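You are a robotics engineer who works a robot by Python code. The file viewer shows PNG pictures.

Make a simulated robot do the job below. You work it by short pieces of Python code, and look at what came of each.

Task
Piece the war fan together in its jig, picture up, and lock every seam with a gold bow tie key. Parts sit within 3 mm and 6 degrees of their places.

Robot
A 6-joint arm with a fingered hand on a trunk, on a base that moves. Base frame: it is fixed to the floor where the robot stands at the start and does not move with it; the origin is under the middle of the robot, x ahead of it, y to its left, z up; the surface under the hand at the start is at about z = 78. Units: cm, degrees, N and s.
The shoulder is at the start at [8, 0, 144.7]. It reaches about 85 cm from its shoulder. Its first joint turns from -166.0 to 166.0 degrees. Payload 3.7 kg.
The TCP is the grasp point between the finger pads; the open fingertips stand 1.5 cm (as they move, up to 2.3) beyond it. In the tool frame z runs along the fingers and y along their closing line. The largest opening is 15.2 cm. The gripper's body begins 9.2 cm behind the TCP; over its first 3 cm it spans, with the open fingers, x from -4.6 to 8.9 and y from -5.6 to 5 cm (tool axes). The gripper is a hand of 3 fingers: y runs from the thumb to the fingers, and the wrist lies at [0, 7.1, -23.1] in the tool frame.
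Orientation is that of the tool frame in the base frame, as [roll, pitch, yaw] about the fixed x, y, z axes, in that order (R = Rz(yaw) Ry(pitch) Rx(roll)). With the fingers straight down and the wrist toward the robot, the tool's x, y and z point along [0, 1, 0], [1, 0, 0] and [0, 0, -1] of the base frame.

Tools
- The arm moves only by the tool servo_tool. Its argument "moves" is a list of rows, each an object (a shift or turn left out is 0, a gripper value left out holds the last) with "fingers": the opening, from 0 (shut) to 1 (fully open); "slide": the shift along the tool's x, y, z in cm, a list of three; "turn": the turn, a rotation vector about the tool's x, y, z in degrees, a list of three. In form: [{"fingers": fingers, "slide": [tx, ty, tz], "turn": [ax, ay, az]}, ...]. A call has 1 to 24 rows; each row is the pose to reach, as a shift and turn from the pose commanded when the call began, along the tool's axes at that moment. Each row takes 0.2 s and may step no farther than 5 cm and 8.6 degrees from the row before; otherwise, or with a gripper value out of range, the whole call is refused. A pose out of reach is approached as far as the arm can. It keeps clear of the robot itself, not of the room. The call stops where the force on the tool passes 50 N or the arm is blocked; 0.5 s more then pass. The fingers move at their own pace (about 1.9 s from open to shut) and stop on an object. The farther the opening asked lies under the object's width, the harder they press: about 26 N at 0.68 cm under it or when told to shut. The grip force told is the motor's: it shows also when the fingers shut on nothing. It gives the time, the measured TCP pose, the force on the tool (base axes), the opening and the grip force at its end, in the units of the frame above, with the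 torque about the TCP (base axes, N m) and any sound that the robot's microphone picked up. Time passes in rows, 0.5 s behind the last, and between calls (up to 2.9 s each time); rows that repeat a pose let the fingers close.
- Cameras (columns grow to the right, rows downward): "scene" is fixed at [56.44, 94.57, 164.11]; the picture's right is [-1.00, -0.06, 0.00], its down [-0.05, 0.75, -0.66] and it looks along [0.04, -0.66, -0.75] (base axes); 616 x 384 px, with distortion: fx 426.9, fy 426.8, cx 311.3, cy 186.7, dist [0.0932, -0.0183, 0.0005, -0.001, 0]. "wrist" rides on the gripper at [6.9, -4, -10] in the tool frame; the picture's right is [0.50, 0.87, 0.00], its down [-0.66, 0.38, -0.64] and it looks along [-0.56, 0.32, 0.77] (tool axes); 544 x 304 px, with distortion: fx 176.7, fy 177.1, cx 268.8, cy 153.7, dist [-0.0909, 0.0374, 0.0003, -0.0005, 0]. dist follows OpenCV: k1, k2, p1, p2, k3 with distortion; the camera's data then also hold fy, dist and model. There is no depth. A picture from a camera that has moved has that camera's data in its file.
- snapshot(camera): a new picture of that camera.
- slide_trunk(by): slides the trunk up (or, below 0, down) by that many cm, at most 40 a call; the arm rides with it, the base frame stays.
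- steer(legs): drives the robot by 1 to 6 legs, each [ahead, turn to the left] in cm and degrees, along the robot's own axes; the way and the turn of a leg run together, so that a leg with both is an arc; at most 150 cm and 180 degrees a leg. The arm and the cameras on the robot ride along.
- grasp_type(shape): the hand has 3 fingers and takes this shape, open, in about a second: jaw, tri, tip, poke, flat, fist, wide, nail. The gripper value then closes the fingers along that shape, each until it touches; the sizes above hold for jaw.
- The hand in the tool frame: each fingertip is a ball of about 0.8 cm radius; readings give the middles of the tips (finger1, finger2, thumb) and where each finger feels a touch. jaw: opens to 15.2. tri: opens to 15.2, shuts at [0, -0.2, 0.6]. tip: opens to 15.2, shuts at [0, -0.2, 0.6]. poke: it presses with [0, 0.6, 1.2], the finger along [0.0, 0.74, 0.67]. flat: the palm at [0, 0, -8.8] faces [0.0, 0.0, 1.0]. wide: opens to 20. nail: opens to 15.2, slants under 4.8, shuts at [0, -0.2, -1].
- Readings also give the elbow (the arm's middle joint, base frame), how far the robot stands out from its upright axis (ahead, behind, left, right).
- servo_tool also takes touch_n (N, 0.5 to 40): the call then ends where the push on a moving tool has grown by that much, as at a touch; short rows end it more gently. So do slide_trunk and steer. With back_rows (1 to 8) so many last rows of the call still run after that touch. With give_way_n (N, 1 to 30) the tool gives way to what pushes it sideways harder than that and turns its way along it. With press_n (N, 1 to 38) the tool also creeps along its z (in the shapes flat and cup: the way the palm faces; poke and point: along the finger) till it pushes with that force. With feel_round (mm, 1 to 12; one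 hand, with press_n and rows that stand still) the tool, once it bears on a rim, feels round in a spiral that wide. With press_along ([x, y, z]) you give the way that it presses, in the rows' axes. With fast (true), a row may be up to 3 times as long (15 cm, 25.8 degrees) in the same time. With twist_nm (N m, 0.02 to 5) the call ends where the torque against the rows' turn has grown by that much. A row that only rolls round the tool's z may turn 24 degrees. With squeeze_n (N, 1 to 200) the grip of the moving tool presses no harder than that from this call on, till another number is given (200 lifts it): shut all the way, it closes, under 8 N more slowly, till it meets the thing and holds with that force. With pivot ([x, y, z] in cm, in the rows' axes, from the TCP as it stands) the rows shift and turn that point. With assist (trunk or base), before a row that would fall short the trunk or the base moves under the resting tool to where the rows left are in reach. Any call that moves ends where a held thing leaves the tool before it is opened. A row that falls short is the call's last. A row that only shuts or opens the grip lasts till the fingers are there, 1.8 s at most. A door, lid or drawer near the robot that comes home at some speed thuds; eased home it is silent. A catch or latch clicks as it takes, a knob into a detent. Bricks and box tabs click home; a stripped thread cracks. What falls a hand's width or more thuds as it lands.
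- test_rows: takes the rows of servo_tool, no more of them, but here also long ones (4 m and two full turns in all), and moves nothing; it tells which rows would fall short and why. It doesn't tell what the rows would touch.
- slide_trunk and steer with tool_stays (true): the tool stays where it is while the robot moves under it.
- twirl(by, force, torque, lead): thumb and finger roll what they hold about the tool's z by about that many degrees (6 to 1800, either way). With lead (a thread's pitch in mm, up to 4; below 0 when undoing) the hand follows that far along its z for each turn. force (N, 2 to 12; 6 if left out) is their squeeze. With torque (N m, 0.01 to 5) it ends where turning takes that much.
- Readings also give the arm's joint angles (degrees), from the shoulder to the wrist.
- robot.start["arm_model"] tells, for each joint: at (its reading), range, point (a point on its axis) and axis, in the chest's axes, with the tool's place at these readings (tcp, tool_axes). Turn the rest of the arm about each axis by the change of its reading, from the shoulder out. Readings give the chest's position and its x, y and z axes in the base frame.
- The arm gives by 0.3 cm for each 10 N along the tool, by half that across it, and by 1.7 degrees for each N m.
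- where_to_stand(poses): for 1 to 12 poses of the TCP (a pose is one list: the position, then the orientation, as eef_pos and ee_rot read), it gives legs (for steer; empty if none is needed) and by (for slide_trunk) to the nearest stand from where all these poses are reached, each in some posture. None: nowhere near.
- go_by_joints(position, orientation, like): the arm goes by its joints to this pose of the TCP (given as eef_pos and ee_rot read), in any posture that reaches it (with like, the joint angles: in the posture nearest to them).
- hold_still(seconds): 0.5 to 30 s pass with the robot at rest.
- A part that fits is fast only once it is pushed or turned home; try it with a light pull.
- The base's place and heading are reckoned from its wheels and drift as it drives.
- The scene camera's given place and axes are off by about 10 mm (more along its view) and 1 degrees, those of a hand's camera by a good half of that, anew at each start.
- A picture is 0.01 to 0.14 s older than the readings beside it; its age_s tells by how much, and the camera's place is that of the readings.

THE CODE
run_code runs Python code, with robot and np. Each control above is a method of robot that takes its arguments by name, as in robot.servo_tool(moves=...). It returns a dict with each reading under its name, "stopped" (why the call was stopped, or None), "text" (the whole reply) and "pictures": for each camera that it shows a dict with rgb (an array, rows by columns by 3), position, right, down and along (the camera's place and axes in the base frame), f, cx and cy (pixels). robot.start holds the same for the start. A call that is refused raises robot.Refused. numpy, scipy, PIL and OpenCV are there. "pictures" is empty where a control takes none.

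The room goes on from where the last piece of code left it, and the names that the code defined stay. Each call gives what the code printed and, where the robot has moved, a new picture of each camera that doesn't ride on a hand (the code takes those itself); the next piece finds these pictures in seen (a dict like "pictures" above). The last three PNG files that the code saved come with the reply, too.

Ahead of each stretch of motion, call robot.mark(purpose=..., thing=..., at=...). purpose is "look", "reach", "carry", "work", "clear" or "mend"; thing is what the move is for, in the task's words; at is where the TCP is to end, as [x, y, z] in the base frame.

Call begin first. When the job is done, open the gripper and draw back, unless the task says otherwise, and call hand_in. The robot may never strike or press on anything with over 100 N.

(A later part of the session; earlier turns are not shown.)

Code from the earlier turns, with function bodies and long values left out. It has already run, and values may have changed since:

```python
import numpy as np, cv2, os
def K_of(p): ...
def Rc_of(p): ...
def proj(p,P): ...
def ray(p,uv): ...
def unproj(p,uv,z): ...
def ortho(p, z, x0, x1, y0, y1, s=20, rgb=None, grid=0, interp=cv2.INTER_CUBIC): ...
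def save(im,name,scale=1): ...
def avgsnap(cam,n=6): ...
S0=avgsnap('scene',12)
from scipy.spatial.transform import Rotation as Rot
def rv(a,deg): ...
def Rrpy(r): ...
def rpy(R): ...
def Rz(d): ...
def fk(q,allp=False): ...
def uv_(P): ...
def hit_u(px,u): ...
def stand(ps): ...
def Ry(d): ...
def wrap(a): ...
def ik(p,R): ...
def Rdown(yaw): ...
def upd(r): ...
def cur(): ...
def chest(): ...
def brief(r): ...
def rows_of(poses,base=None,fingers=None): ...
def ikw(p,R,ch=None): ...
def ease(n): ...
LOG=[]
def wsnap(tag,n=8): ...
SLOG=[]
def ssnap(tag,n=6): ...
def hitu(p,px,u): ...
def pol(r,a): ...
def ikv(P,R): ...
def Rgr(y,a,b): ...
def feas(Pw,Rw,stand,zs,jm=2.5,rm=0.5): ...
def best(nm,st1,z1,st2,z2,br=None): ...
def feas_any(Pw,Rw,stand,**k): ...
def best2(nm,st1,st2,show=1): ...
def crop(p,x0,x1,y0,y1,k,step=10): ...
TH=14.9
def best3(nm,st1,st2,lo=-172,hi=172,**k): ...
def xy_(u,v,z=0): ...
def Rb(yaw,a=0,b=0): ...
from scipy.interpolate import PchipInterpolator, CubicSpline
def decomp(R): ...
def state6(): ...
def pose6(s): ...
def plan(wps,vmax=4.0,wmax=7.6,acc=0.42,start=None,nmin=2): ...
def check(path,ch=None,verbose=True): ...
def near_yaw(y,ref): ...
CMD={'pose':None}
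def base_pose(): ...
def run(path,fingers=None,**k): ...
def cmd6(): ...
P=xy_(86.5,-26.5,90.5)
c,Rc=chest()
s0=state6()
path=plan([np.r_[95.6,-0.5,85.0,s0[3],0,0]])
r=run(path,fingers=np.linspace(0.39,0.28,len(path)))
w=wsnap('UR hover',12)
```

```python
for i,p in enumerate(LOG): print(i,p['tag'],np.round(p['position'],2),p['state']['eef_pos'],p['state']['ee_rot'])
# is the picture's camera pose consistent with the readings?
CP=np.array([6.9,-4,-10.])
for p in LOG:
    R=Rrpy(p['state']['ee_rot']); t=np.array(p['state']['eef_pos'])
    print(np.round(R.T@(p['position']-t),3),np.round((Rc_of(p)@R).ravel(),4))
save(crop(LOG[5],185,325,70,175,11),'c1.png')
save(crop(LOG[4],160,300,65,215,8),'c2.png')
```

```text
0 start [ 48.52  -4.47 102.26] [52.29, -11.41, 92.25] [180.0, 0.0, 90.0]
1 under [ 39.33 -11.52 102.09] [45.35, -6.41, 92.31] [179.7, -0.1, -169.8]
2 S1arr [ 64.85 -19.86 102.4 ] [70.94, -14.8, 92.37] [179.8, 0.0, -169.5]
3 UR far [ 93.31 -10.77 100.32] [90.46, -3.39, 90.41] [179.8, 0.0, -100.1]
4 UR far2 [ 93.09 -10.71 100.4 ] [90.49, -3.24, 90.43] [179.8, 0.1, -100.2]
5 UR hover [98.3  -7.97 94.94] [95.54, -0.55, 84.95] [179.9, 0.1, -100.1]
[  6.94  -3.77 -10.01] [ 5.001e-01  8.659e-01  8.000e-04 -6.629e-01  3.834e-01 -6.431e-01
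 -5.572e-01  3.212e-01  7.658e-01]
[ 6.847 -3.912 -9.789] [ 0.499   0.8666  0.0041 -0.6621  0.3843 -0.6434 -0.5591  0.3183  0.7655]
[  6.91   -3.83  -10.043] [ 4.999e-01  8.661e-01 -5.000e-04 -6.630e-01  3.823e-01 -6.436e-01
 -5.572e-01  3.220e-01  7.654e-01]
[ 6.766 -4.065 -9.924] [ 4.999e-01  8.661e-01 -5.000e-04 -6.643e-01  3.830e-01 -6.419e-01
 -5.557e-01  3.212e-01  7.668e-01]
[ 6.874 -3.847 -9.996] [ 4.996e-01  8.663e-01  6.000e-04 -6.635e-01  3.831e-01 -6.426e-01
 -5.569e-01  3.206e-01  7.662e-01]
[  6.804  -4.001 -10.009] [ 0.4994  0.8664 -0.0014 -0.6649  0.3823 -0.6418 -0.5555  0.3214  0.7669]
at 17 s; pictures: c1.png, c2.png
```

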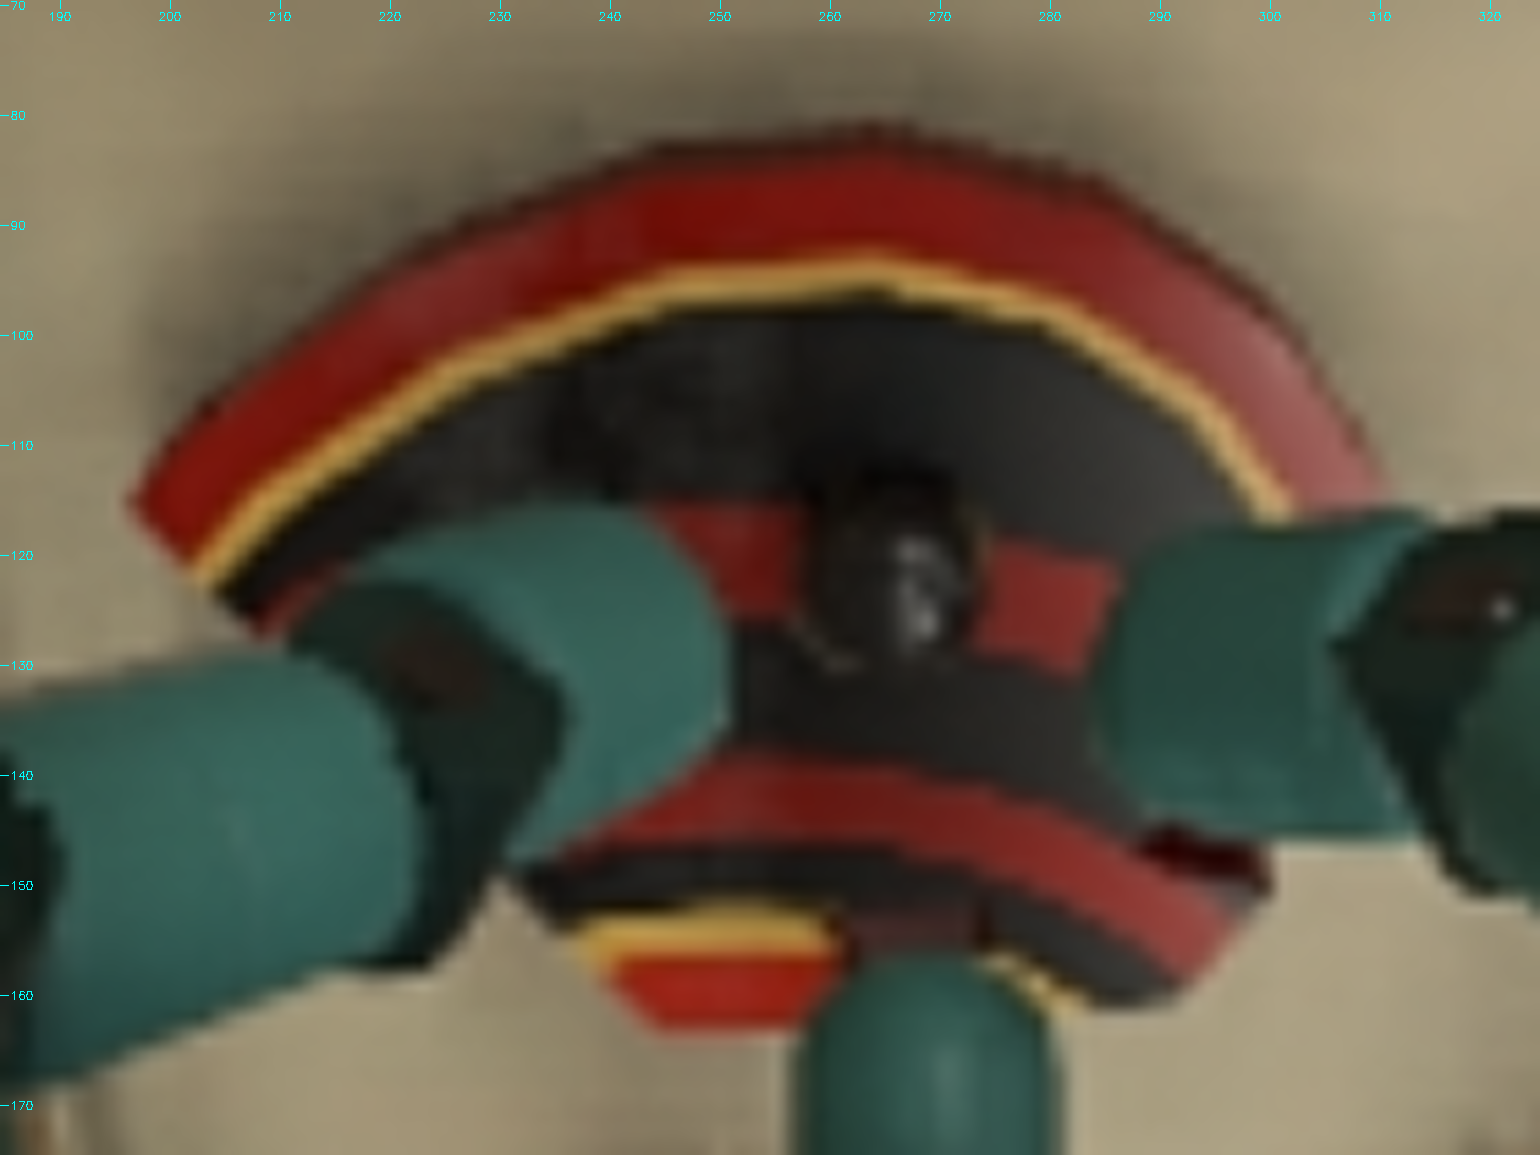

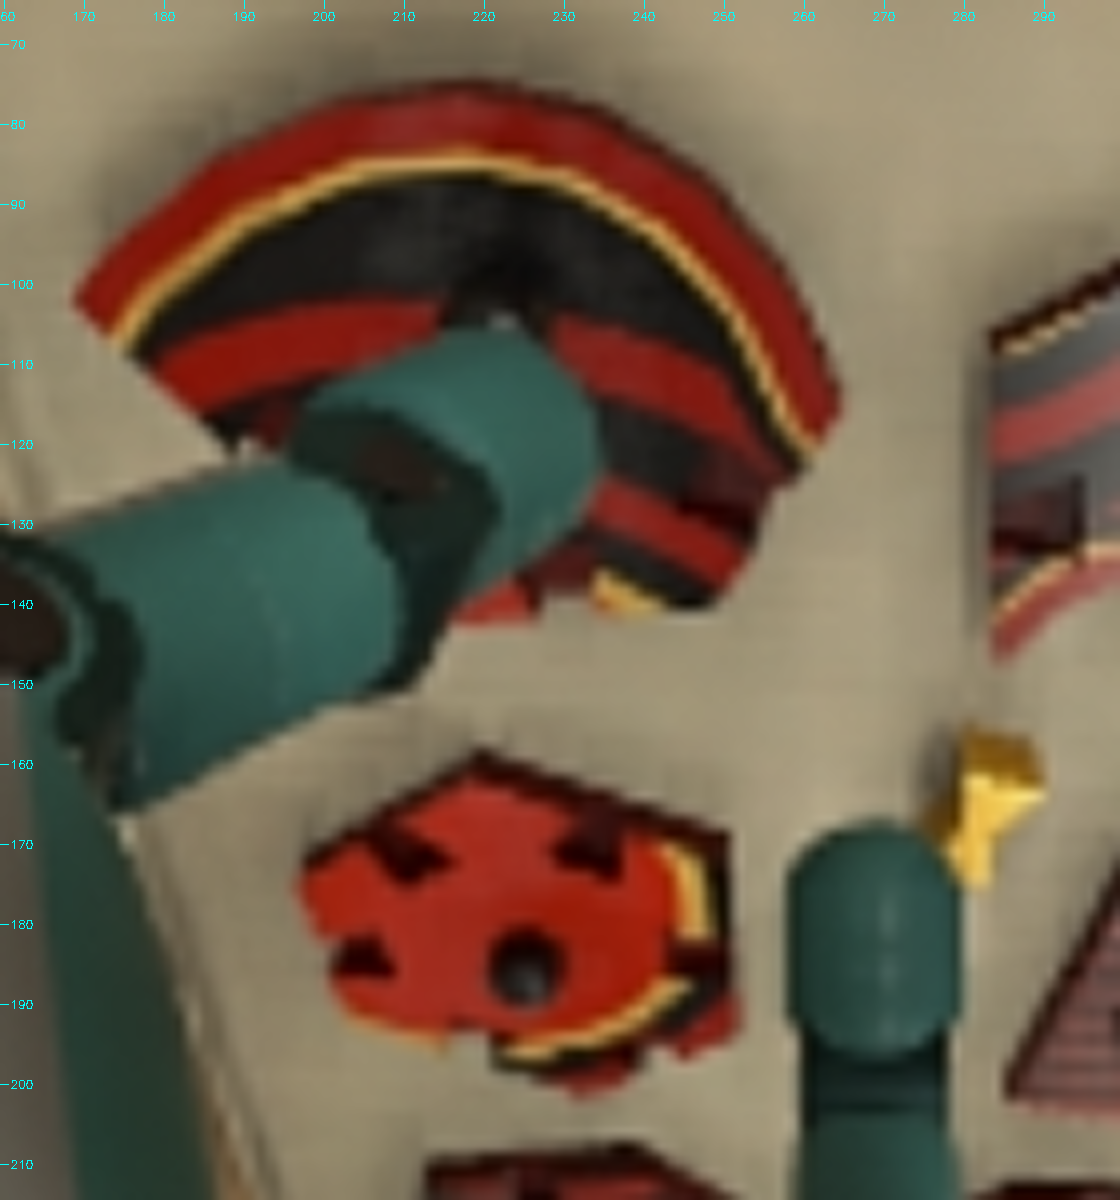

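```python
CP=np.array([6.928,-4,-10.])
CR=np.array([[0.5,0.8660,0],[-0.6634,0.3830,-0.6428],[-0.5567,0.3214,0.7660]]); U,S_,Vt=np.linalg.svd(CR); CR=U@Vt
def toolcam(p):
    q=dict(p); q['position']=CP; q['right'],q['down'],q['along']=CR; return q
ims=[]
for i in (0,4,5):
    p=LOG[i]; x0,x1,y0,y1,k=(110,430,60,215,5) if i==0 else (190,350,90,200,5)
    im=crop(p,x0,x1,y0,y1,k,20); tc=toolcam(p)
    for t in p['state']['fingertips']:
        t=np.array(t); d=t-CP; d/=np.linalg.norm(d); e1=np.cross(d,[0,0,1]); e1/=np.linalg.norm(e1); e2=np.cross(d,e1)
        a=np.linspace(0,2*np.pi,40)[:,None]
        for u,v in proj(tc,t+0.8*(np.cos(a)*e1+np.sin(a)*e2)): cv2.circle(im,(int((u-x0+.5)*k),int((v-y0+.5)*k)),1,(255,255,0),-1)
    ims.append(im)
save(np.vstack([ims[0],np.hstack(ims[1:])]),'c1.png')
# paint spots
def spot(p,P,rad):
    u,v=proj(p,np.array(P)); im=p['rgb']
    for it in range(3):
        x0=int(round(u))-rad;y0=int(round(v))-rad
        if x0<0 or y0<0 or x0+2*rad>=im.shape[1] or y0+2*rad>=im.shape[0]: return None
        pt=im[y0:y0+2*rad+1,x0:x0+2*rad+1]; f=pt[...,0]/(pt[...,1]+5); f=f-np.median(f); m=f.max(); f=np.clip(f-0.3*m,0,None)
        yy,xx=np.mgrid[:f.shape[0],:f.shape[1]]; u=x0+(f*xx).sum()/f.sum(); v=y0+(f*yy).sum()/f.sum()
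    return np.array([u,v]),m
man={0:{'a':(1015,117),'b':(1049,178),'c':(1116,151),'d':(1035,263),'e':(1105,238),'f':(1067,362)},
     1:{'a':(737,448),'b':(697,468),'c':(712,500),'e':(656,502),'d':(636,466)},
     2:{'a':(1219,206),'b':(1150,239),'c':(1140,297),'d':(1076,231),'e':(1069,298),'f':(946,274),'y':(750,101)},
     4:{'b':(1281,457),'a':(1302,481),'e':(1240,432),'c':(1232,475),'d':(1302,407)},
     5:{'b':(1487,513),'a':(1502,540),'c':(1407,534),'d':(1543,457)}}
for i,d in man.items():
    for k,px in d.items():
        px=(np.array(px)+.5)/3-.5
        print(i,k,px.round(1),unproj(LOG[i],px,77.6).round(2))
```

```text
0 a [338.   38.7] [57.04 -2.47 77.6 ]
0 b [349.3  59. ] [59.9 -3.4 77.6]
0 c [371.7  50. ] [61.58 -1.14 77.6 ]
0 d [344.7  87.3] [62.04 -6.44 77.6 ]
0 e [368.  79.] [64.02 -3.86 77.6 ]
0 f [355.3 120.3] [67.4  -9.41 77.6 ]
1 a [245.3 149. ] [56.93 -2.09 77.6 ]
1 b [232.  155.7] [59.79 -3.06 77.6 ]
1 c [237.  166.3] [61.48 -0.85 77.6 ]
1 e [218.3 167. ] [64.   -3.55 77.6 ]
1 d [211.7 155. ] [62.08 -6.04 77.6 ]
2 a [406.   68.3] [57.09 -1.82 77.6 ]
2 b [383.   79.3] [59.95 -2.83 77.6 ]
2 c [379.7  98.7] [61.69 -0.51 77.6 ]
2 d [358.3  76.7] [62.13 -5.79 77.6 ]
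2 e [356.  99.] [64.17 -3.2  77.6 ]
2 f [315.  91.] [67.49 -8.78 77.6 ]
2 y [249.7  33.3] [ 67.9  -20.14  77.6 ]
4 b [426.7 152. ] [60.37 -2.41 77.6 ]
4 a [433.7 160. ] [57.35 -1.46 77.6 ]
4 e [413.  143.7] [64.33 -2.92 77.6 ]
4 c [410.3 158. ] [62.04 -0.31 77.6 ]
4 d [433.7 135.3] [62.46 -5.41 77.6 ]
5 b [495.3 170.7] [60.89 -2.49 77.6 ]
5 a [500.3 179.7] [58.04 -1.44 77.6 ]
5 c [468.7 177.7] [62.58 -0.2  77.6 ]
5 d [514. 152.] [63.03 -5.48 77.6 ]
at 17 s; pictures: c1.png
```

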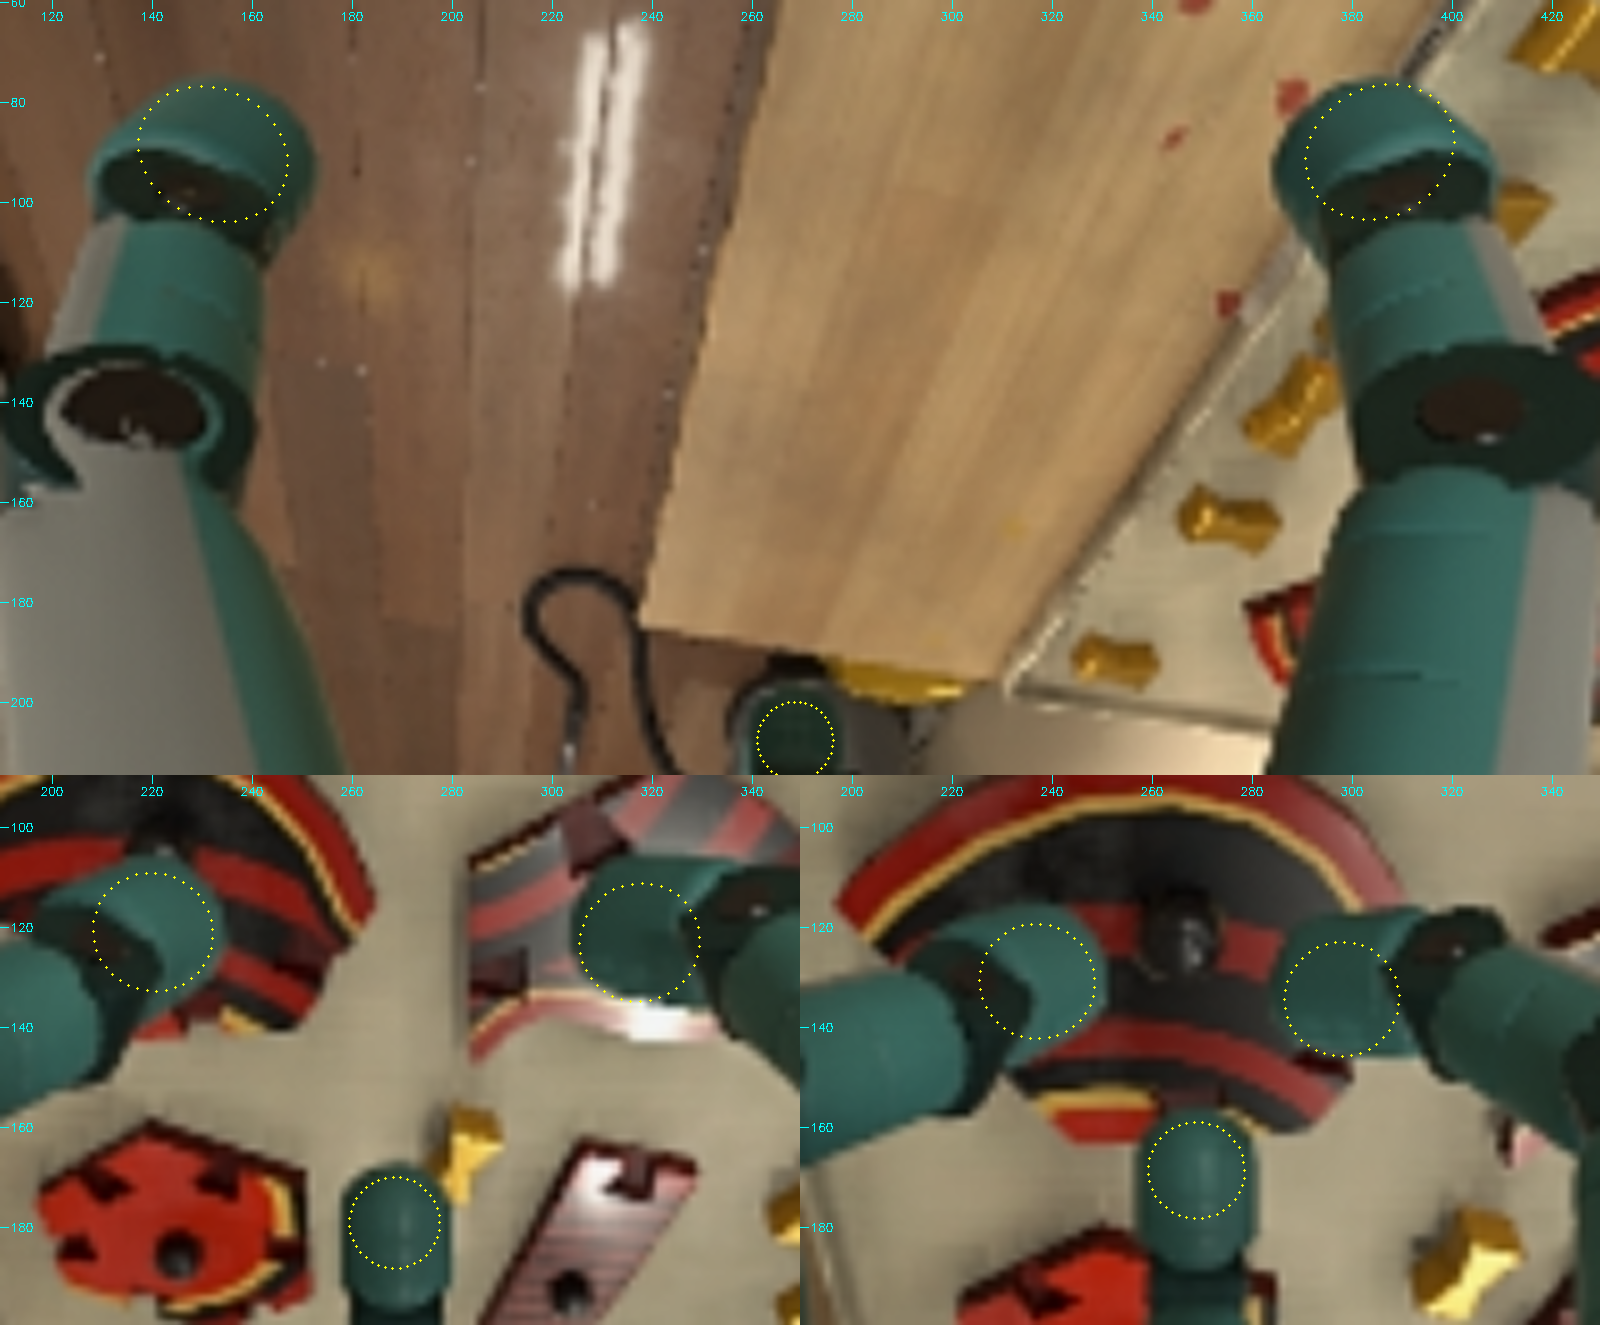

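```python
def rvm(v): return Rot.from_rotvec(np.radians(v)).as_matrix()
def reading_pose(p):
    """tool pose from the picture's data, averaged with the move's reading"""
    if 'Tt' not in p:
        R1=Rc_of(p).T@CR; t1=np.array(p['position'])-R1@CP
        R2=Rrpy(p['state']['ee_rot']); t2=np.array(p['state']['eef_pos'])
        Rm=Rot.from_matrix([R1,R2]).mean().as_matrix()
        p['Tt']=((t1+t2)/2,Rm)
    return p['Tt']
class Fit:
    def __init__(s): s.v={}; s.m={}; s.sd={}
    def add(s,k,val,sd,over=False):
        if k in s.v and not over: return
        val=np.atleast_1d(np.array(val,float)); s.v[k]=val.copy(); s.m[k]=val.copy(); s.sd[k]=np.broadcast_to(np.array(sd,float),val.shape).copy()
    def solve(s,blocks,free,iters=8,verbose=False,huber=1.5):
        """blocks: list of (fn(V)->residuals in sigmas, keys)"""
        free=[k for k in dict.fromkeys(free)]; off={};n=0
        for k in free: off[k]=n; n+=len(s.v[k])
        for it in range(iters):
            H=np.zeros((n,n)); g=np.zeros(n); tot=0;cnt=0
            for fn,keys in blocks:
                ks=[k for k in dict.fromkeys(keys) if k in off]
                if not ks: continue
                r0=fn(s.v)
                if len(r0)==0: continue
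                J=[];idx=[]
                for k in ks:
                    for j in range(len(s.v[k])):
                        old=s.v[k][j]; s.v[k][j]=old+1e-3; J.append((fn(s.v)-r0)/1e-3); s.v[k][j]=old; idx.append(off[k]+j)
                J=np.array(J).T; w=1/(1+(r0/huber)**2/2)
                H[np.ix_(idx,idx)]+=J.T@(J*w[:,None]); g[idx]+=J.T@(w*r0); tot+=np.sum(w*r0**2); cnt+=w.sum()
            for k in free:
                i=np.arange(len(s.v[k]))+off[k]; H[i,i]+=1/s.sd[k]**2; g[i]+=(s.v[k]-s.m[k])/s.sd[k]**2
            d=-np.linalg.solve(H,g)
            for k in free: s.v[k]+=d[off[k]:off[k]+len(s.v[k])]
            if np.abs(d).max()<2e-3: break
        C=np.linalg.inv(H); s.err={k:np.sqrt(np.diag(C))[off[k]:off[k]+len(s.v[k])] for k in free}
        if verbose: print('it',it,'rms',round(np.sqrt(tot/max(cnt,1)),2),'n',int(cnt))
    def show(s,*ks):
        for k in ks: print(k,np.round(s.v[k],2),'+-',np.round(s.err[k],2) if k in s.err else '')
F=Fit()
F.add('wc',np.zeros(6),[.4,.4,.4,.6,.6,.6]); F.add('sc',np.zeros(6),[1,1,1,1,1,1])
F.add('st0',np.zeros(3),1e-4); F.add('st1',np.zeros(3),[.6,.6,1.])
STP={0:np.zeros(3),1:np.array([25.6,-9,0])}
for i,p in enumerate(LOG): p['stand']=0 if i<2 else 1; p['id']='w%d'%i; F.add(p['id'],np.zeros(6),[.05,.05,.05,.08,.08,.08])
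for i,p in enumerate(SLOG): p['id']='s%d'%i
def stand_T(V,k):
    d=V['st%d'%k]; R=Rz(d[2]); return R,STP[k]+np.r_[d[:2],0]-R@STP[k]
def tool_w(V,p):
    t,R=reading_pose(p); e=V[p['id']]; Rs,ts=stand_T(V,p['stand'])
    return Rs@(t+e[:3])+ts,Rs@rvm(e[3:])@R
def cam(V,p):
    q={k:p[k] for k in ('f','fy','cx','cy','dist')}
    if p['id'][0]=='s':
        e=V['sc']; q['position']=np.array(p['position'])+e[:3]; M=rvm(e[3:])@Rc_of(S0)
    else:
        t,R=tool_w(V,p); e=V['wc']; q['position']=t+R@(CP+e[:3]); M=rvm(e[3:])@CR@R.T
    q['M']=M; q['rgb']=p['rgb']; return q
_Rc_old=Rc_of
def Rc_of(p): return p['M'] if 'M' in p else _Rc_old(p)
def camkeys(p): return ['sc'] if p['id'][0]=='s' else ['wc',p['id'],'st%d'%p['stand']]
F.add('ztab',77.5,1); F.add('ztop',78.4,1)
PB=[]
def pobs(p,name,px,zkey,sig=0.4):
    px=np.array(px,float)
    F.add('p_'+name,unproj(cam(F.v,p),px,F.v[zkey][0])[:2],5)
    PB.append((lambda V:(proj(cam(V,p),np.r_[V['p_'+name],V[zkey]])-px)/sig,camkeys(p)+['p_'+name,zkey]))
for i,d in man.items():
    for k,px in d.items():
        if k=='y': continue
        px=(np.array(px)+.5)/3-.5; P=unproj(LOG[i],px,77.6); sp=spot(LOG[i],P,4 if i in(0,2) else 3)
        if sp is not None and np.linalg.norm(sp[0]-px)<1.2: px=sp[0]
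        pobs(LOG[i],k,px,'ztab')
for k,P in {'a':(56.5,-1.9),'b':(59.4,-2.9),'c':(61.2,-0.7),'e':(63.7,-3.5)}.items():
    sp=spot(S0,np.r_[P,78],2); pobs(S0,k,sp[0],'ztab',0.3)
def opx(p,z,x,y): return proj(p,np.array([x,y,z]))
for nm,(a,b) in {'URtip':((102.1,2.27),(102.28,2.22)),'Bin':((96.92,-6.85),(97.2,-6.9)),'ULin':((82.77,-11.04),(83.25,-10.95)),'LLin':((84.15,-6.54),(84.6,-6.5))}.items():
    pobs(LOG[4],nm,opx(LOG[4],79.2,*a),'ztop',0.7); pobs(LOG[5],nm,opx(LOG[5],79.2,*b),'ztop',0.7)
pobs(S0,'URtip',opx(S0,79,102.8,-0.2),'ztop',0.7); pobs(S0,'LLin',opx(S0,79,83.6,-8.6),'ztop',0.7)
# fingertips in the scene picture
F.solve(PB,[k for k in F.v],verbose=True); F.show('wc','sc','st1','ztab','ztop')
c5=cam(F.v,LOG[5]); Rs,ts=stand_T(F.v,1)
for h in (0.8,1.0,1.3): print(h,Rs.T@(unproj(c5,(265.3,122),F.v['ztop'][0]+h)-ts))
```

```text
it 4 rms 0.32 n 78
wc [ 0.27 -0.12 -0.08 -0.05 -0.11 -0.15] +- [0.17 0.13 0.34 0.3  0.27 0.17]
sc [ 0.05  0.04 -0.22  0.2   0.06  1.29] +- [0.89 0.76 0.8  0.41 0.39 0.42]
st1 [ 0.34 -0.3  -0.27] +- [0.13 0.25 0.33]
ztab [77.14] +- [0.36]
ztop [78.51] +- [0.37]
0.8 [95.5562947   0.27438083 79.3065137 ]
1.0 [95.59191763  0.16511814 79.5065137 ]
1.3 [9.56453520e+01 1.22411879e-03 7.98065137e+01]
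at 17 s; pictures: none, as the robot has not moved
```

```python
s0=cmd6()
pa=plan([np.r_[95.4,0.12,82.6,s0[3],0,0],np.r_[95.4,0.12,80.7,s0[3],0,0]],vmax=0.5,start=s0,acc=0.8)
pb=np.array([np.r_[95.4,0.12,z,s0[3],0,0] for z in np.arange(80.5,78.9,-0.16)])
path=np.vstack([pa,pb]); check(path)
r=run(path,fingers=0.235,touch_n=2.5); print(r['text'])
w=wsnap('UR touch',12); save(w['rgb'],'w.png',3)
```

```text
n 20 reach margin 4.0 j6 min -80.8 j7 -162..-160 (max abs 162) elbow z 96.0 j2max 60 j4 56..59
{'stopped': "stopped in row 10: the force on the tool changed by as much as was asked; the commanded pose now lies on the row's line, as far along as the tool got", 'time': 20.0, 'eef_pos': [95.34, 0.06, 81.32], 'ee_rot': [180.0, -0.1, -100.0], 'wrist_force': [-0.4, -0.3, 0.0], 'torque': [0.0, 0.01, 0.02], 'gripper_width': 3.6, 'grip_force': 0.0, 'joint angles': [-9.8, 56.6, 0.0, 58.0, -13.3, -76.7, -161.0]}
time: 20.0
eef_pos: [95.34, 0.06, 81.32]
ee_rot: [180.0, -0.1, -100.0]
wrist_force: [-0.4, -0.3, 0.0]
torque: [0.0, 0.01, 0.02]
gripper_width: 3.6
grip_force: 0.0
shape: jaw
fingertips: [[2.2, 1.29, 0.6], [-2.22, 1.25, 0.58], [0.0, -2.61, 0.58]]
joint angles: [-9.8, 56.6, 0.0, 58.0, -13.3, -76.7, -161.0]
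elbow: [63.27, -3.07, 96.74]
joints allow a turn about the tool's z of: [50.0, -10.0]
trunk travel left (down, up): [-48.4, 35.6]
robot x, y, heading: [25.64, -9.03, 0.5]
stands out: [76.9, 26.8, 30.4, 30.4]
chest position: [25.57, -8.64, 112.45]
chest axes: [[1.0, 0.0076, 0.0001], [-0.0076, 1.0, 0.0], [-0.0001, 0.0, 1.0]]
stopped in row 10: the force on the tool changed by as much as was asked; the commanded pose now lies on the row's line, as far along as the tool got
at 20 s; pictures: scene, w.png
```

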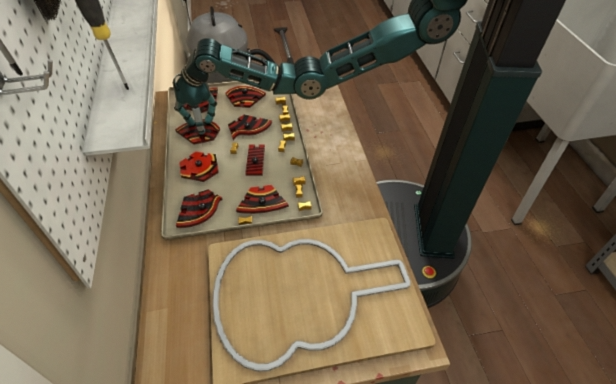

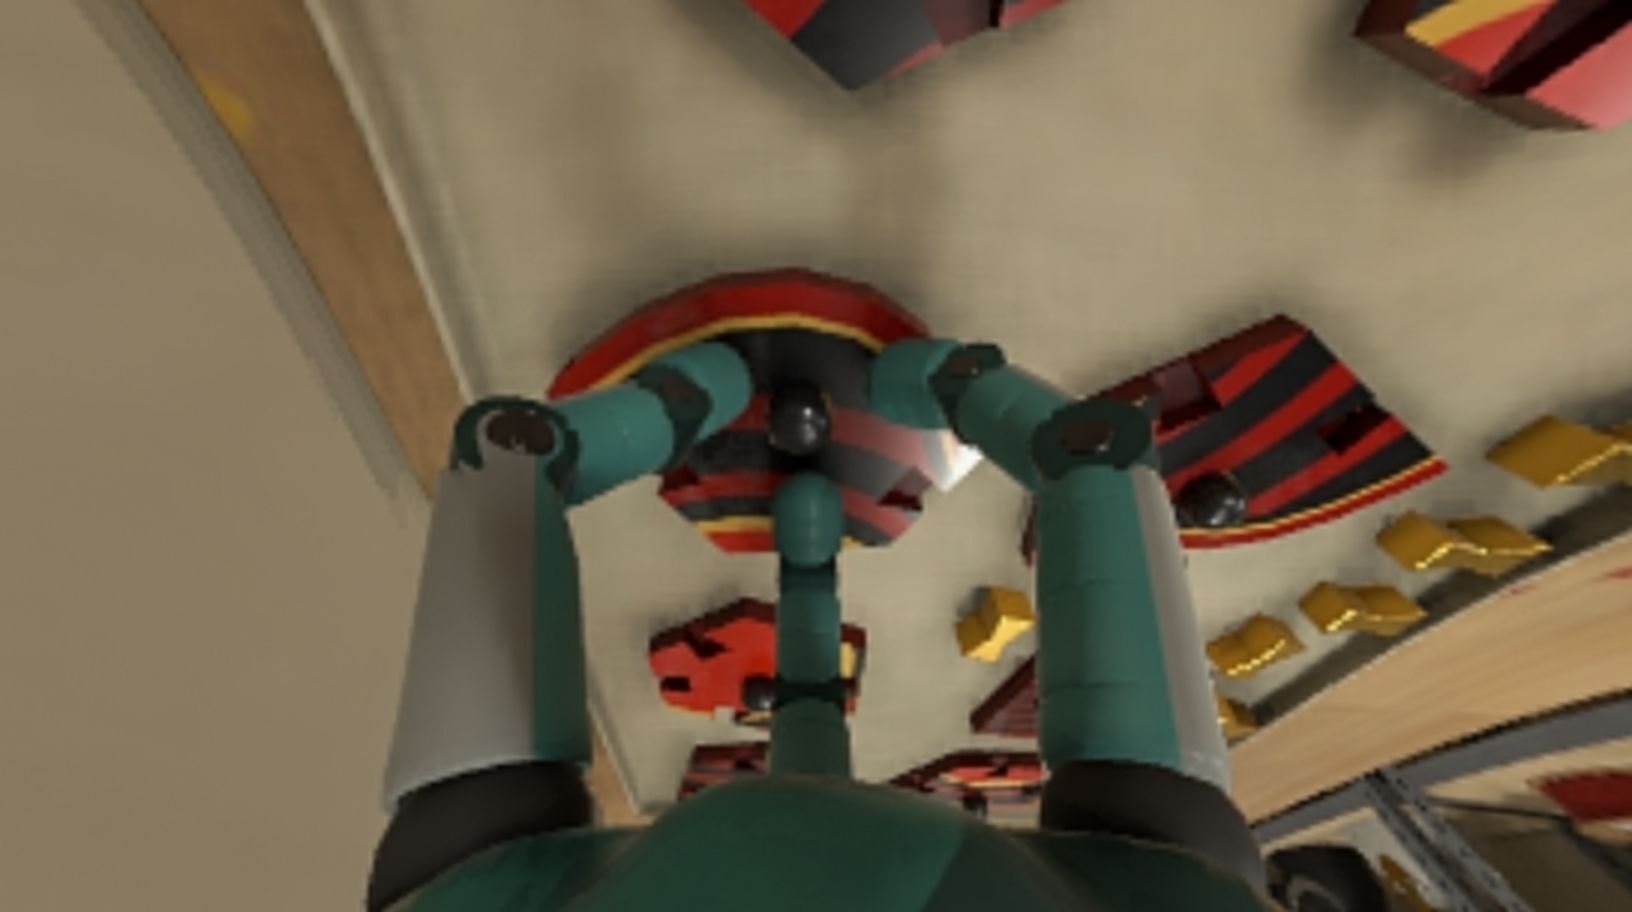

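```python
def reg(p,stand):
    i=[id(q) for q in LOG].index(id(p)); p['stand']=stand; p['id']='w%d'%i; F.add(p['id'],np.zeros(6),[.05,.05,.05,.08,.08,.08])
reg(LOG[6],1)
save(crop(LOG[6],175,335,80,190,10),'c1.png')
def tri(obs):
    A=np.zeros((3,3));b=np.zeros(3)
    for p,px in obs:
        c=cam(F.v,p); d=ray(c,px); d/=np.linalg.norm(d); M=np.eye(3)-np.outer(d,d); A+=M; b+=M@c['position']
    return np.linalg.solve(A,b)
def to_odo(P,k):
    Rs,ts=stand_T(F.v,k); return Rs.T@(np.array(P)-ts)
Pk=tri([(LOG[5],(265.3,122)),(LOG[6],(266.2,139.2))]); print(to_odo(Pk,1), np.linalg.norm(Pk-cam(F.v,LOG[6])['position'])*20.4/177)
```

```text
[95.68284228 -0.27403812 80.27499538] 1.5583878188162394
at 20 s; pictures: c1.png
```

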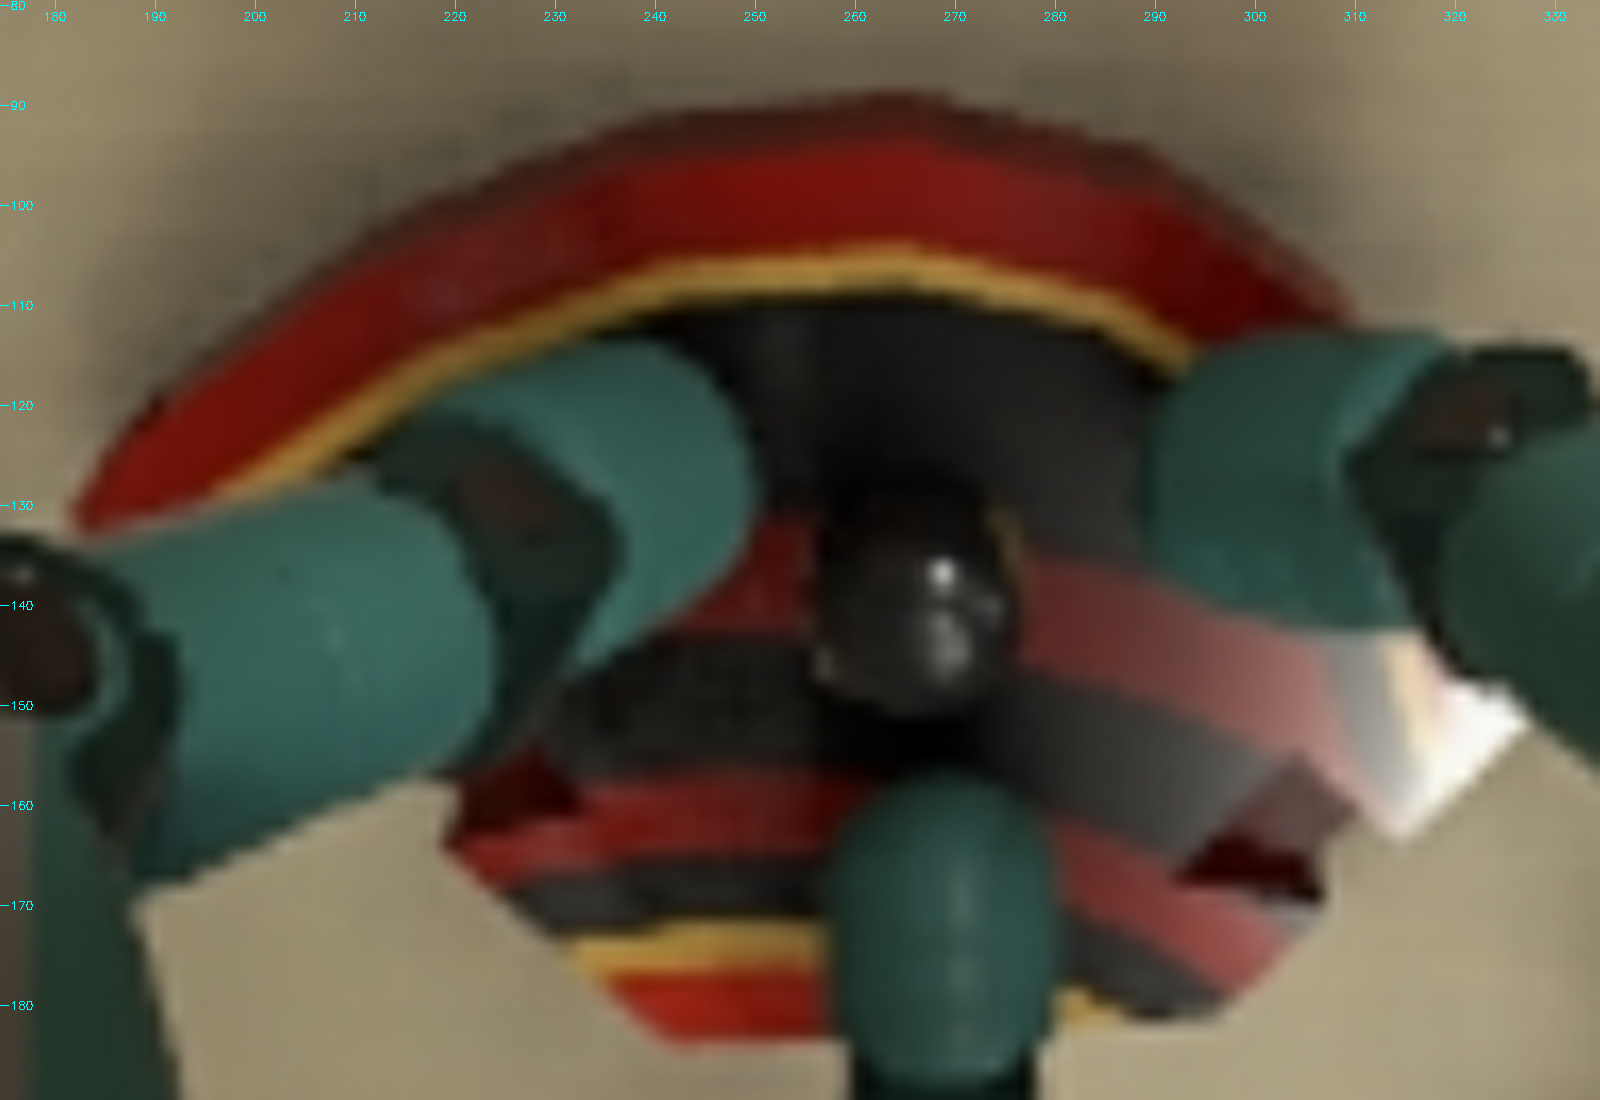

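```python
c6=cam(F.v,LOG[6])
for z in (79.3,79.6): print(to_odo(unproj(c6,(266.2,139.2),z),1))
s0=state6()
path=np.array([np.r_[95.38,0.15,z,s0[3],0,0] for z in np.arange(81.1,78.9,-0.17)])
r=run(path,touch_n=4); print(r['text'])
w=wsnap('UR touch2',12); reg(w,1); save(crop(w,175,335,80,200,10),'c1.png')
```

```text
[95.41558439  0.35942688 79.3       ]
[95.48370533  0.15849991 79.6       ]
{'stopped': "stopped in row 3: the force on the tool changed by as much as was asked; the commanded pose now lies on the row's line, as far along as the tool got", 'time': 21.2, 'eef_pos': [95.33, 0.12, 81.22], 'ee_rot': [180.0, 0.0, -100.0], 'wrist_force': [1.5, 0.1, 1.6], 'torque': [0.02, -0.02, -0.02], 'gripper_width': 3.52, 'grip_force': 0.0, 'joint angles': [-9.8, 56.6, 0.0, 57.9, -13.3, -76.7, -161.0]}
time: 21.2
eef_pos: [95.33, 0.12, 81.22]
ee_rot: [180.0, 0.0, -100.0]
wrist_force: [1.5, 0.1, 1.6]
torque: [0.02, -0.02, -0.02]
gripper_width: 3.52
grip_force: 0.0
shape: jaw
fingertips: [[2.2, 1.29, 0.6], [-2.22, 1.25, 0.58], [0.0, -2.61, 0.58]]
touch: [-, [-2.07, 1.17, 1.58], -]
joint angles: [-9.8, 56.6, 0.0, 57.9, -13.3, -76.7, -161.0]
elbow: [63.52, -3.29, 96.5]
joints allow a turn about the tool's z of: [50.0, -10.0]
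trunk travel left (down, up): [-48.5, 35.5]
robot x, y, heading: [25.64, -9.03, 0.5]
stands out: [76.9, 26.8, 30.4, 30.4]
chest position: [25.55, -8.66, 112.45]
chest axes: [[1.0, 0.0076, 0.0003], [-0.0076, 1.0, 0.0001], [-0.0003, -0.0001, 1.0]]
stopped in row 3: the force on the tool changed by as much as was asked; the commanded pose now lies on the row's line, as far along as the tool got
at 21 s; pictures: scene, c1.png
```

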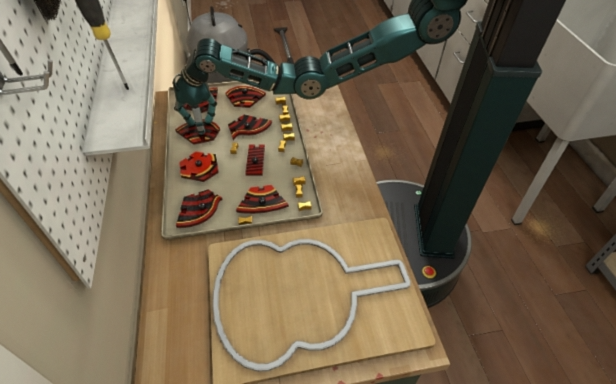

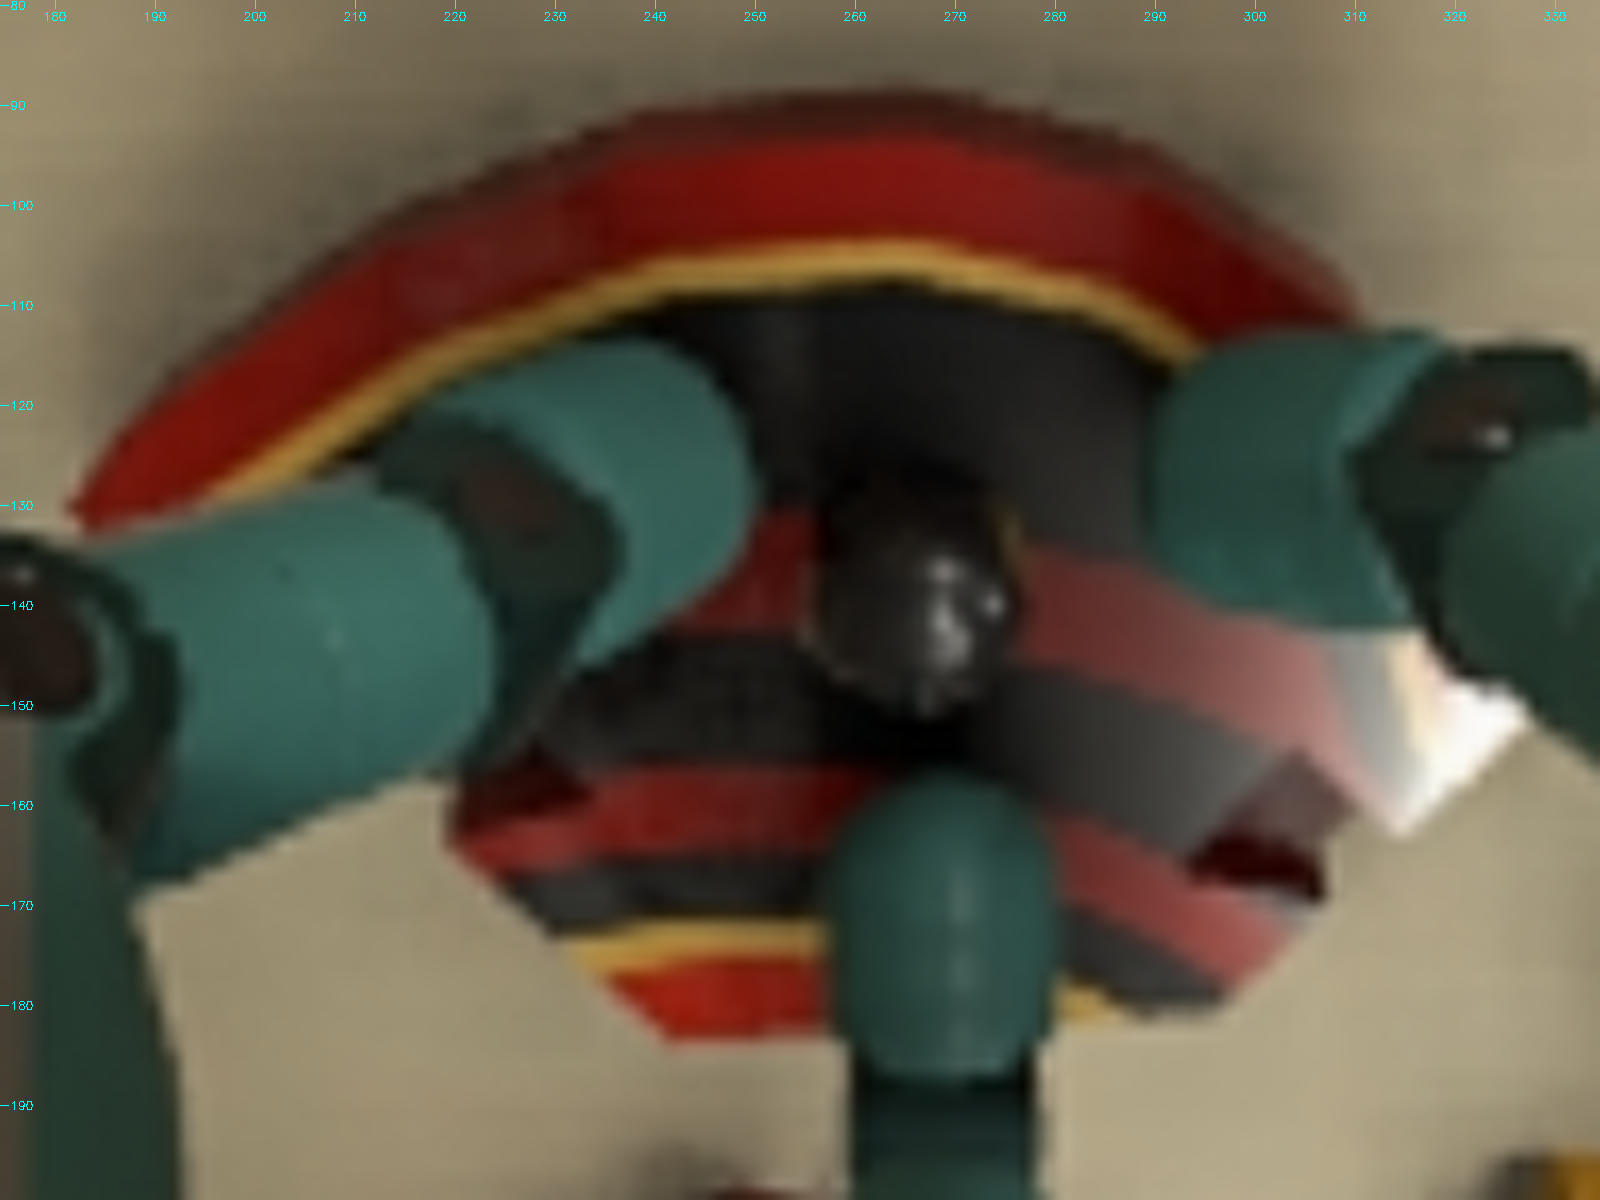

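```python
w=LOG[7]; tc=toolcam(w)
d=ray(tc,(266.2,139.2)); kt=CP+d*(0.75-CP[2])/d[2]; print('knob in tool',kt)
p,R=cur(); s0=state6()
tgt=p+R@np.array([kt[0],kt[1]+0.05,0]); tgt[2]=81.38; print(tgt)
path=np.array([np.r_[p[:2]*0.6+tgt[:2]*0.4,81.42,s0[3],0,0],np.r_[tgt,s0[3],0,0],np.r_[tgt,s0[3],0,0],np.r_[tgt,s0[3],0,0],np.r_[tgt,s0[3],0,0]])
r=run(path,fingers=[None,None,0,0,0]); print(r['text'])
w=wsnap('UR grip',12); reg(w,1); save(crop(w,175,335,80,200,10),'c1.png')
```

```text
knob in tool [ 0.23519691 -0.35911028  0.75      ]
[95.59357269 -0.16530018 81.38      ]
{'stopped': None, 'time': 23.4, 'eef_pos': [95.65, -0.12, 81.63], 'ee_rot': [-179.7, 0.0, -100.1], 'wrist_force': [-1.3, -0.4, 6.6], 'torque': [0.02, -0.01, 0.02], 'gripper_width': 1.28, 'grip_force': 12.9, 'joint angles': [-9.6, 57.5, 0.0, 56.9, -13.2, -76.2, -161.1]}
time: 23.4
eef_pos: [95.65, -0.12, 81.63]
ee_rot: [-179.7, 0.0, -100.1]
wrist_force: [-1.3, -0.4, 6.6]
mean force: [0.09, -0.21, 3.11]
torque: [0.02, -0.01, 0.02]
gripper_width: 1.28
grip_force: 12.9
shape: jaw
fingertips: [[1.01, 0.65, 0.45], [-1.12, 0.57, 0.46], [-0.03, -0.71, 0.31]]
touch: [[0.58, 0.43, 1.1], [-0.73, 0.48, 0.97], [-0.09, -0.53, 1.02]]
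joint angles: [-9.6, 57.5, 0.0, 56.9, -13.2, -76.2, -161.1]
elbow: [63.93, -3.57, 96.92]
joints allow a turn about the tool's z of: [50.0, -10.0]
trunk travel left (down, up): [-48.5, 35.5]
robot x, y, heading: [25.64, -9.03, 0.5]
stands out: [76.1, 26.8, 30.4, 30.4]
chest position: [25.32, -8.75, 112.33]
chest axes: [[1.0, 0.0076, 0.0009], [-0.0076, 1.0, 0.0001], [-0.0009, -0.0001, 1.0]]
at 23 s; pictures: scene, c1.png
```

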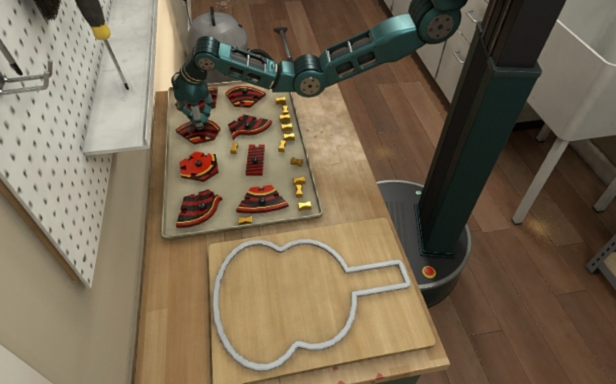

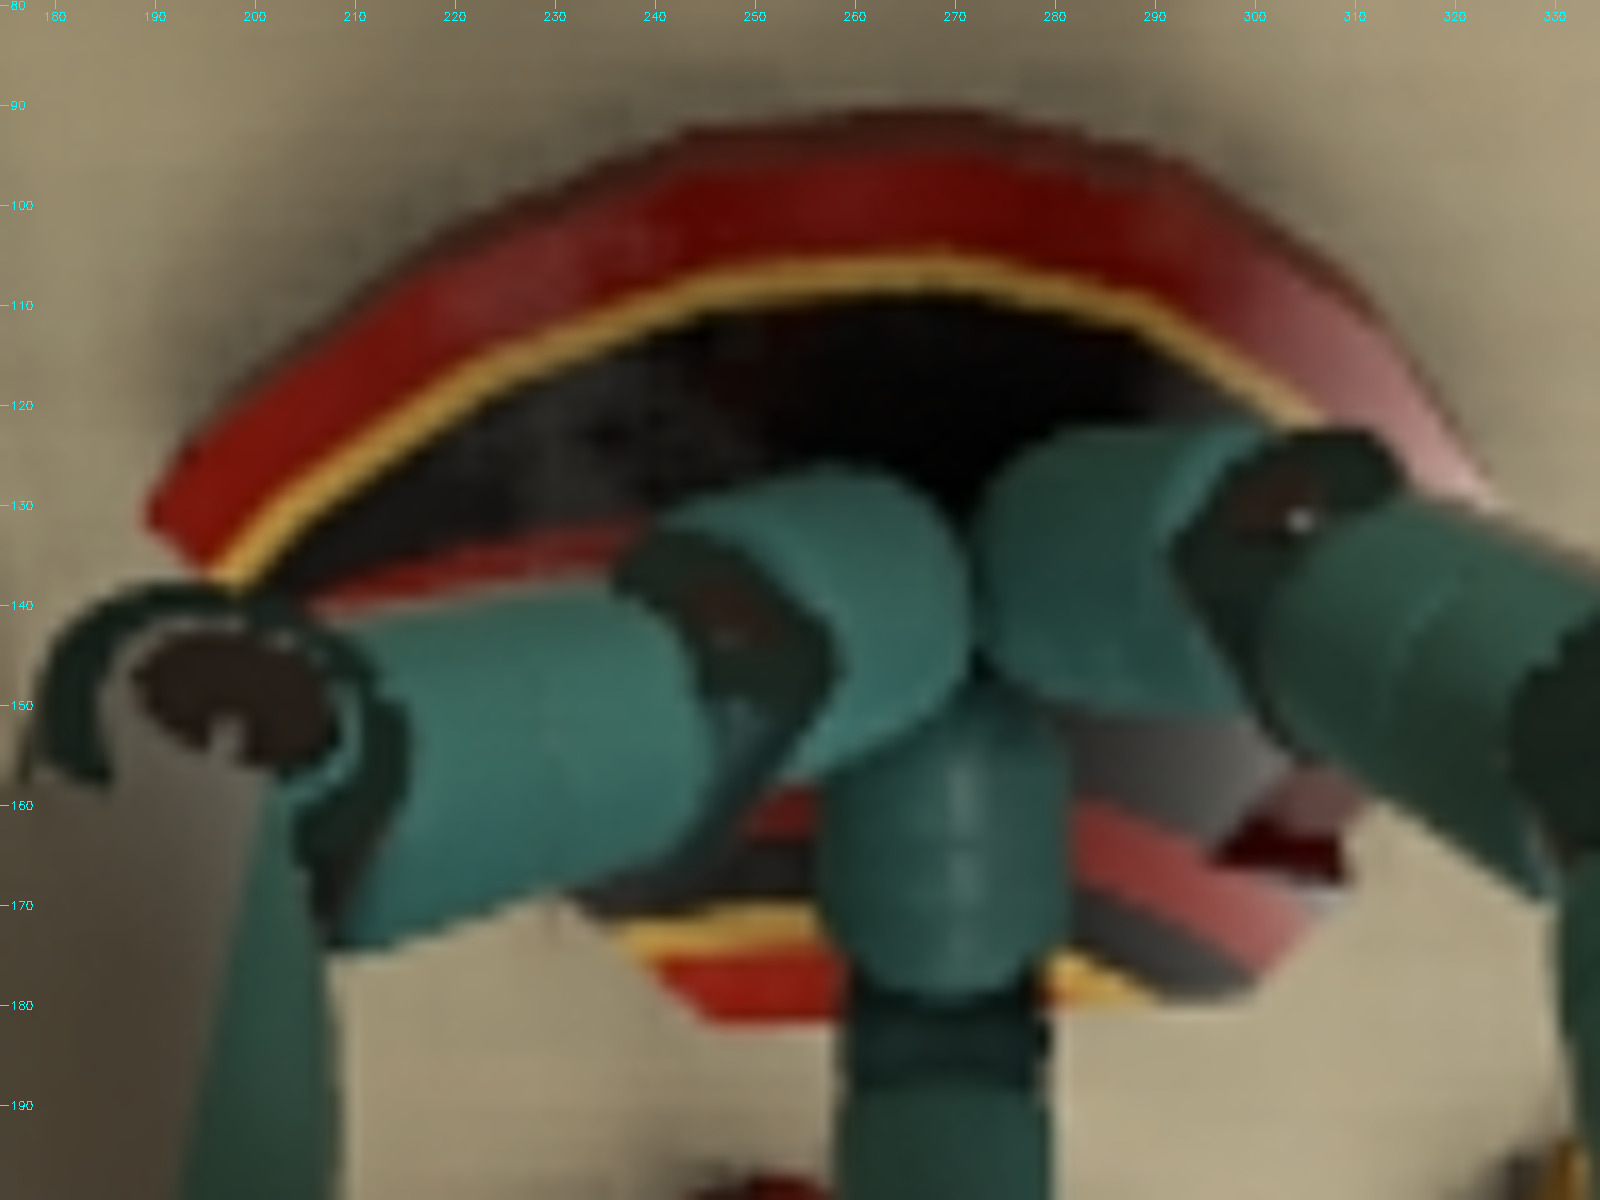

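```python
def patch(p,cx,cy,r=18,k=12,gam=0.6):
    x0=int(cx)-r;y0=int(cy)-r
    im=np.zeros((2*r,2*r,3),np.float32); src=p['rgb'][max(y0,0):y0+2*r,max(x0,0):x0+2*r]; im[:src.shape[0],:src.shape[1]]=src
    im=255*(np.clip(im,0,255)/255)**gam
    return cv2.resize(im,None,fx=k,fy=k,interpolation=cv2.INTER_CUBIC)
L=[(7,405,166),(7,253,230),(7,325,267),(7,266,139),(5,254,211),(5,320,250),(4,225,186),(4,303,193),(2,346,194),(2,303,226),(1,245,227),(1,112,197)]
ims=[patch(LOG[i],x,y,17,12) for i,x,y in L]
save(np.vstack([np.hstack(ims[j:j+4]) for j in (0,4,8)]),'c1.png')
save(LOG[8]['rgb'],'w.png',3)
```

```text
at 23 s; pictures: c1.png, w.png
```

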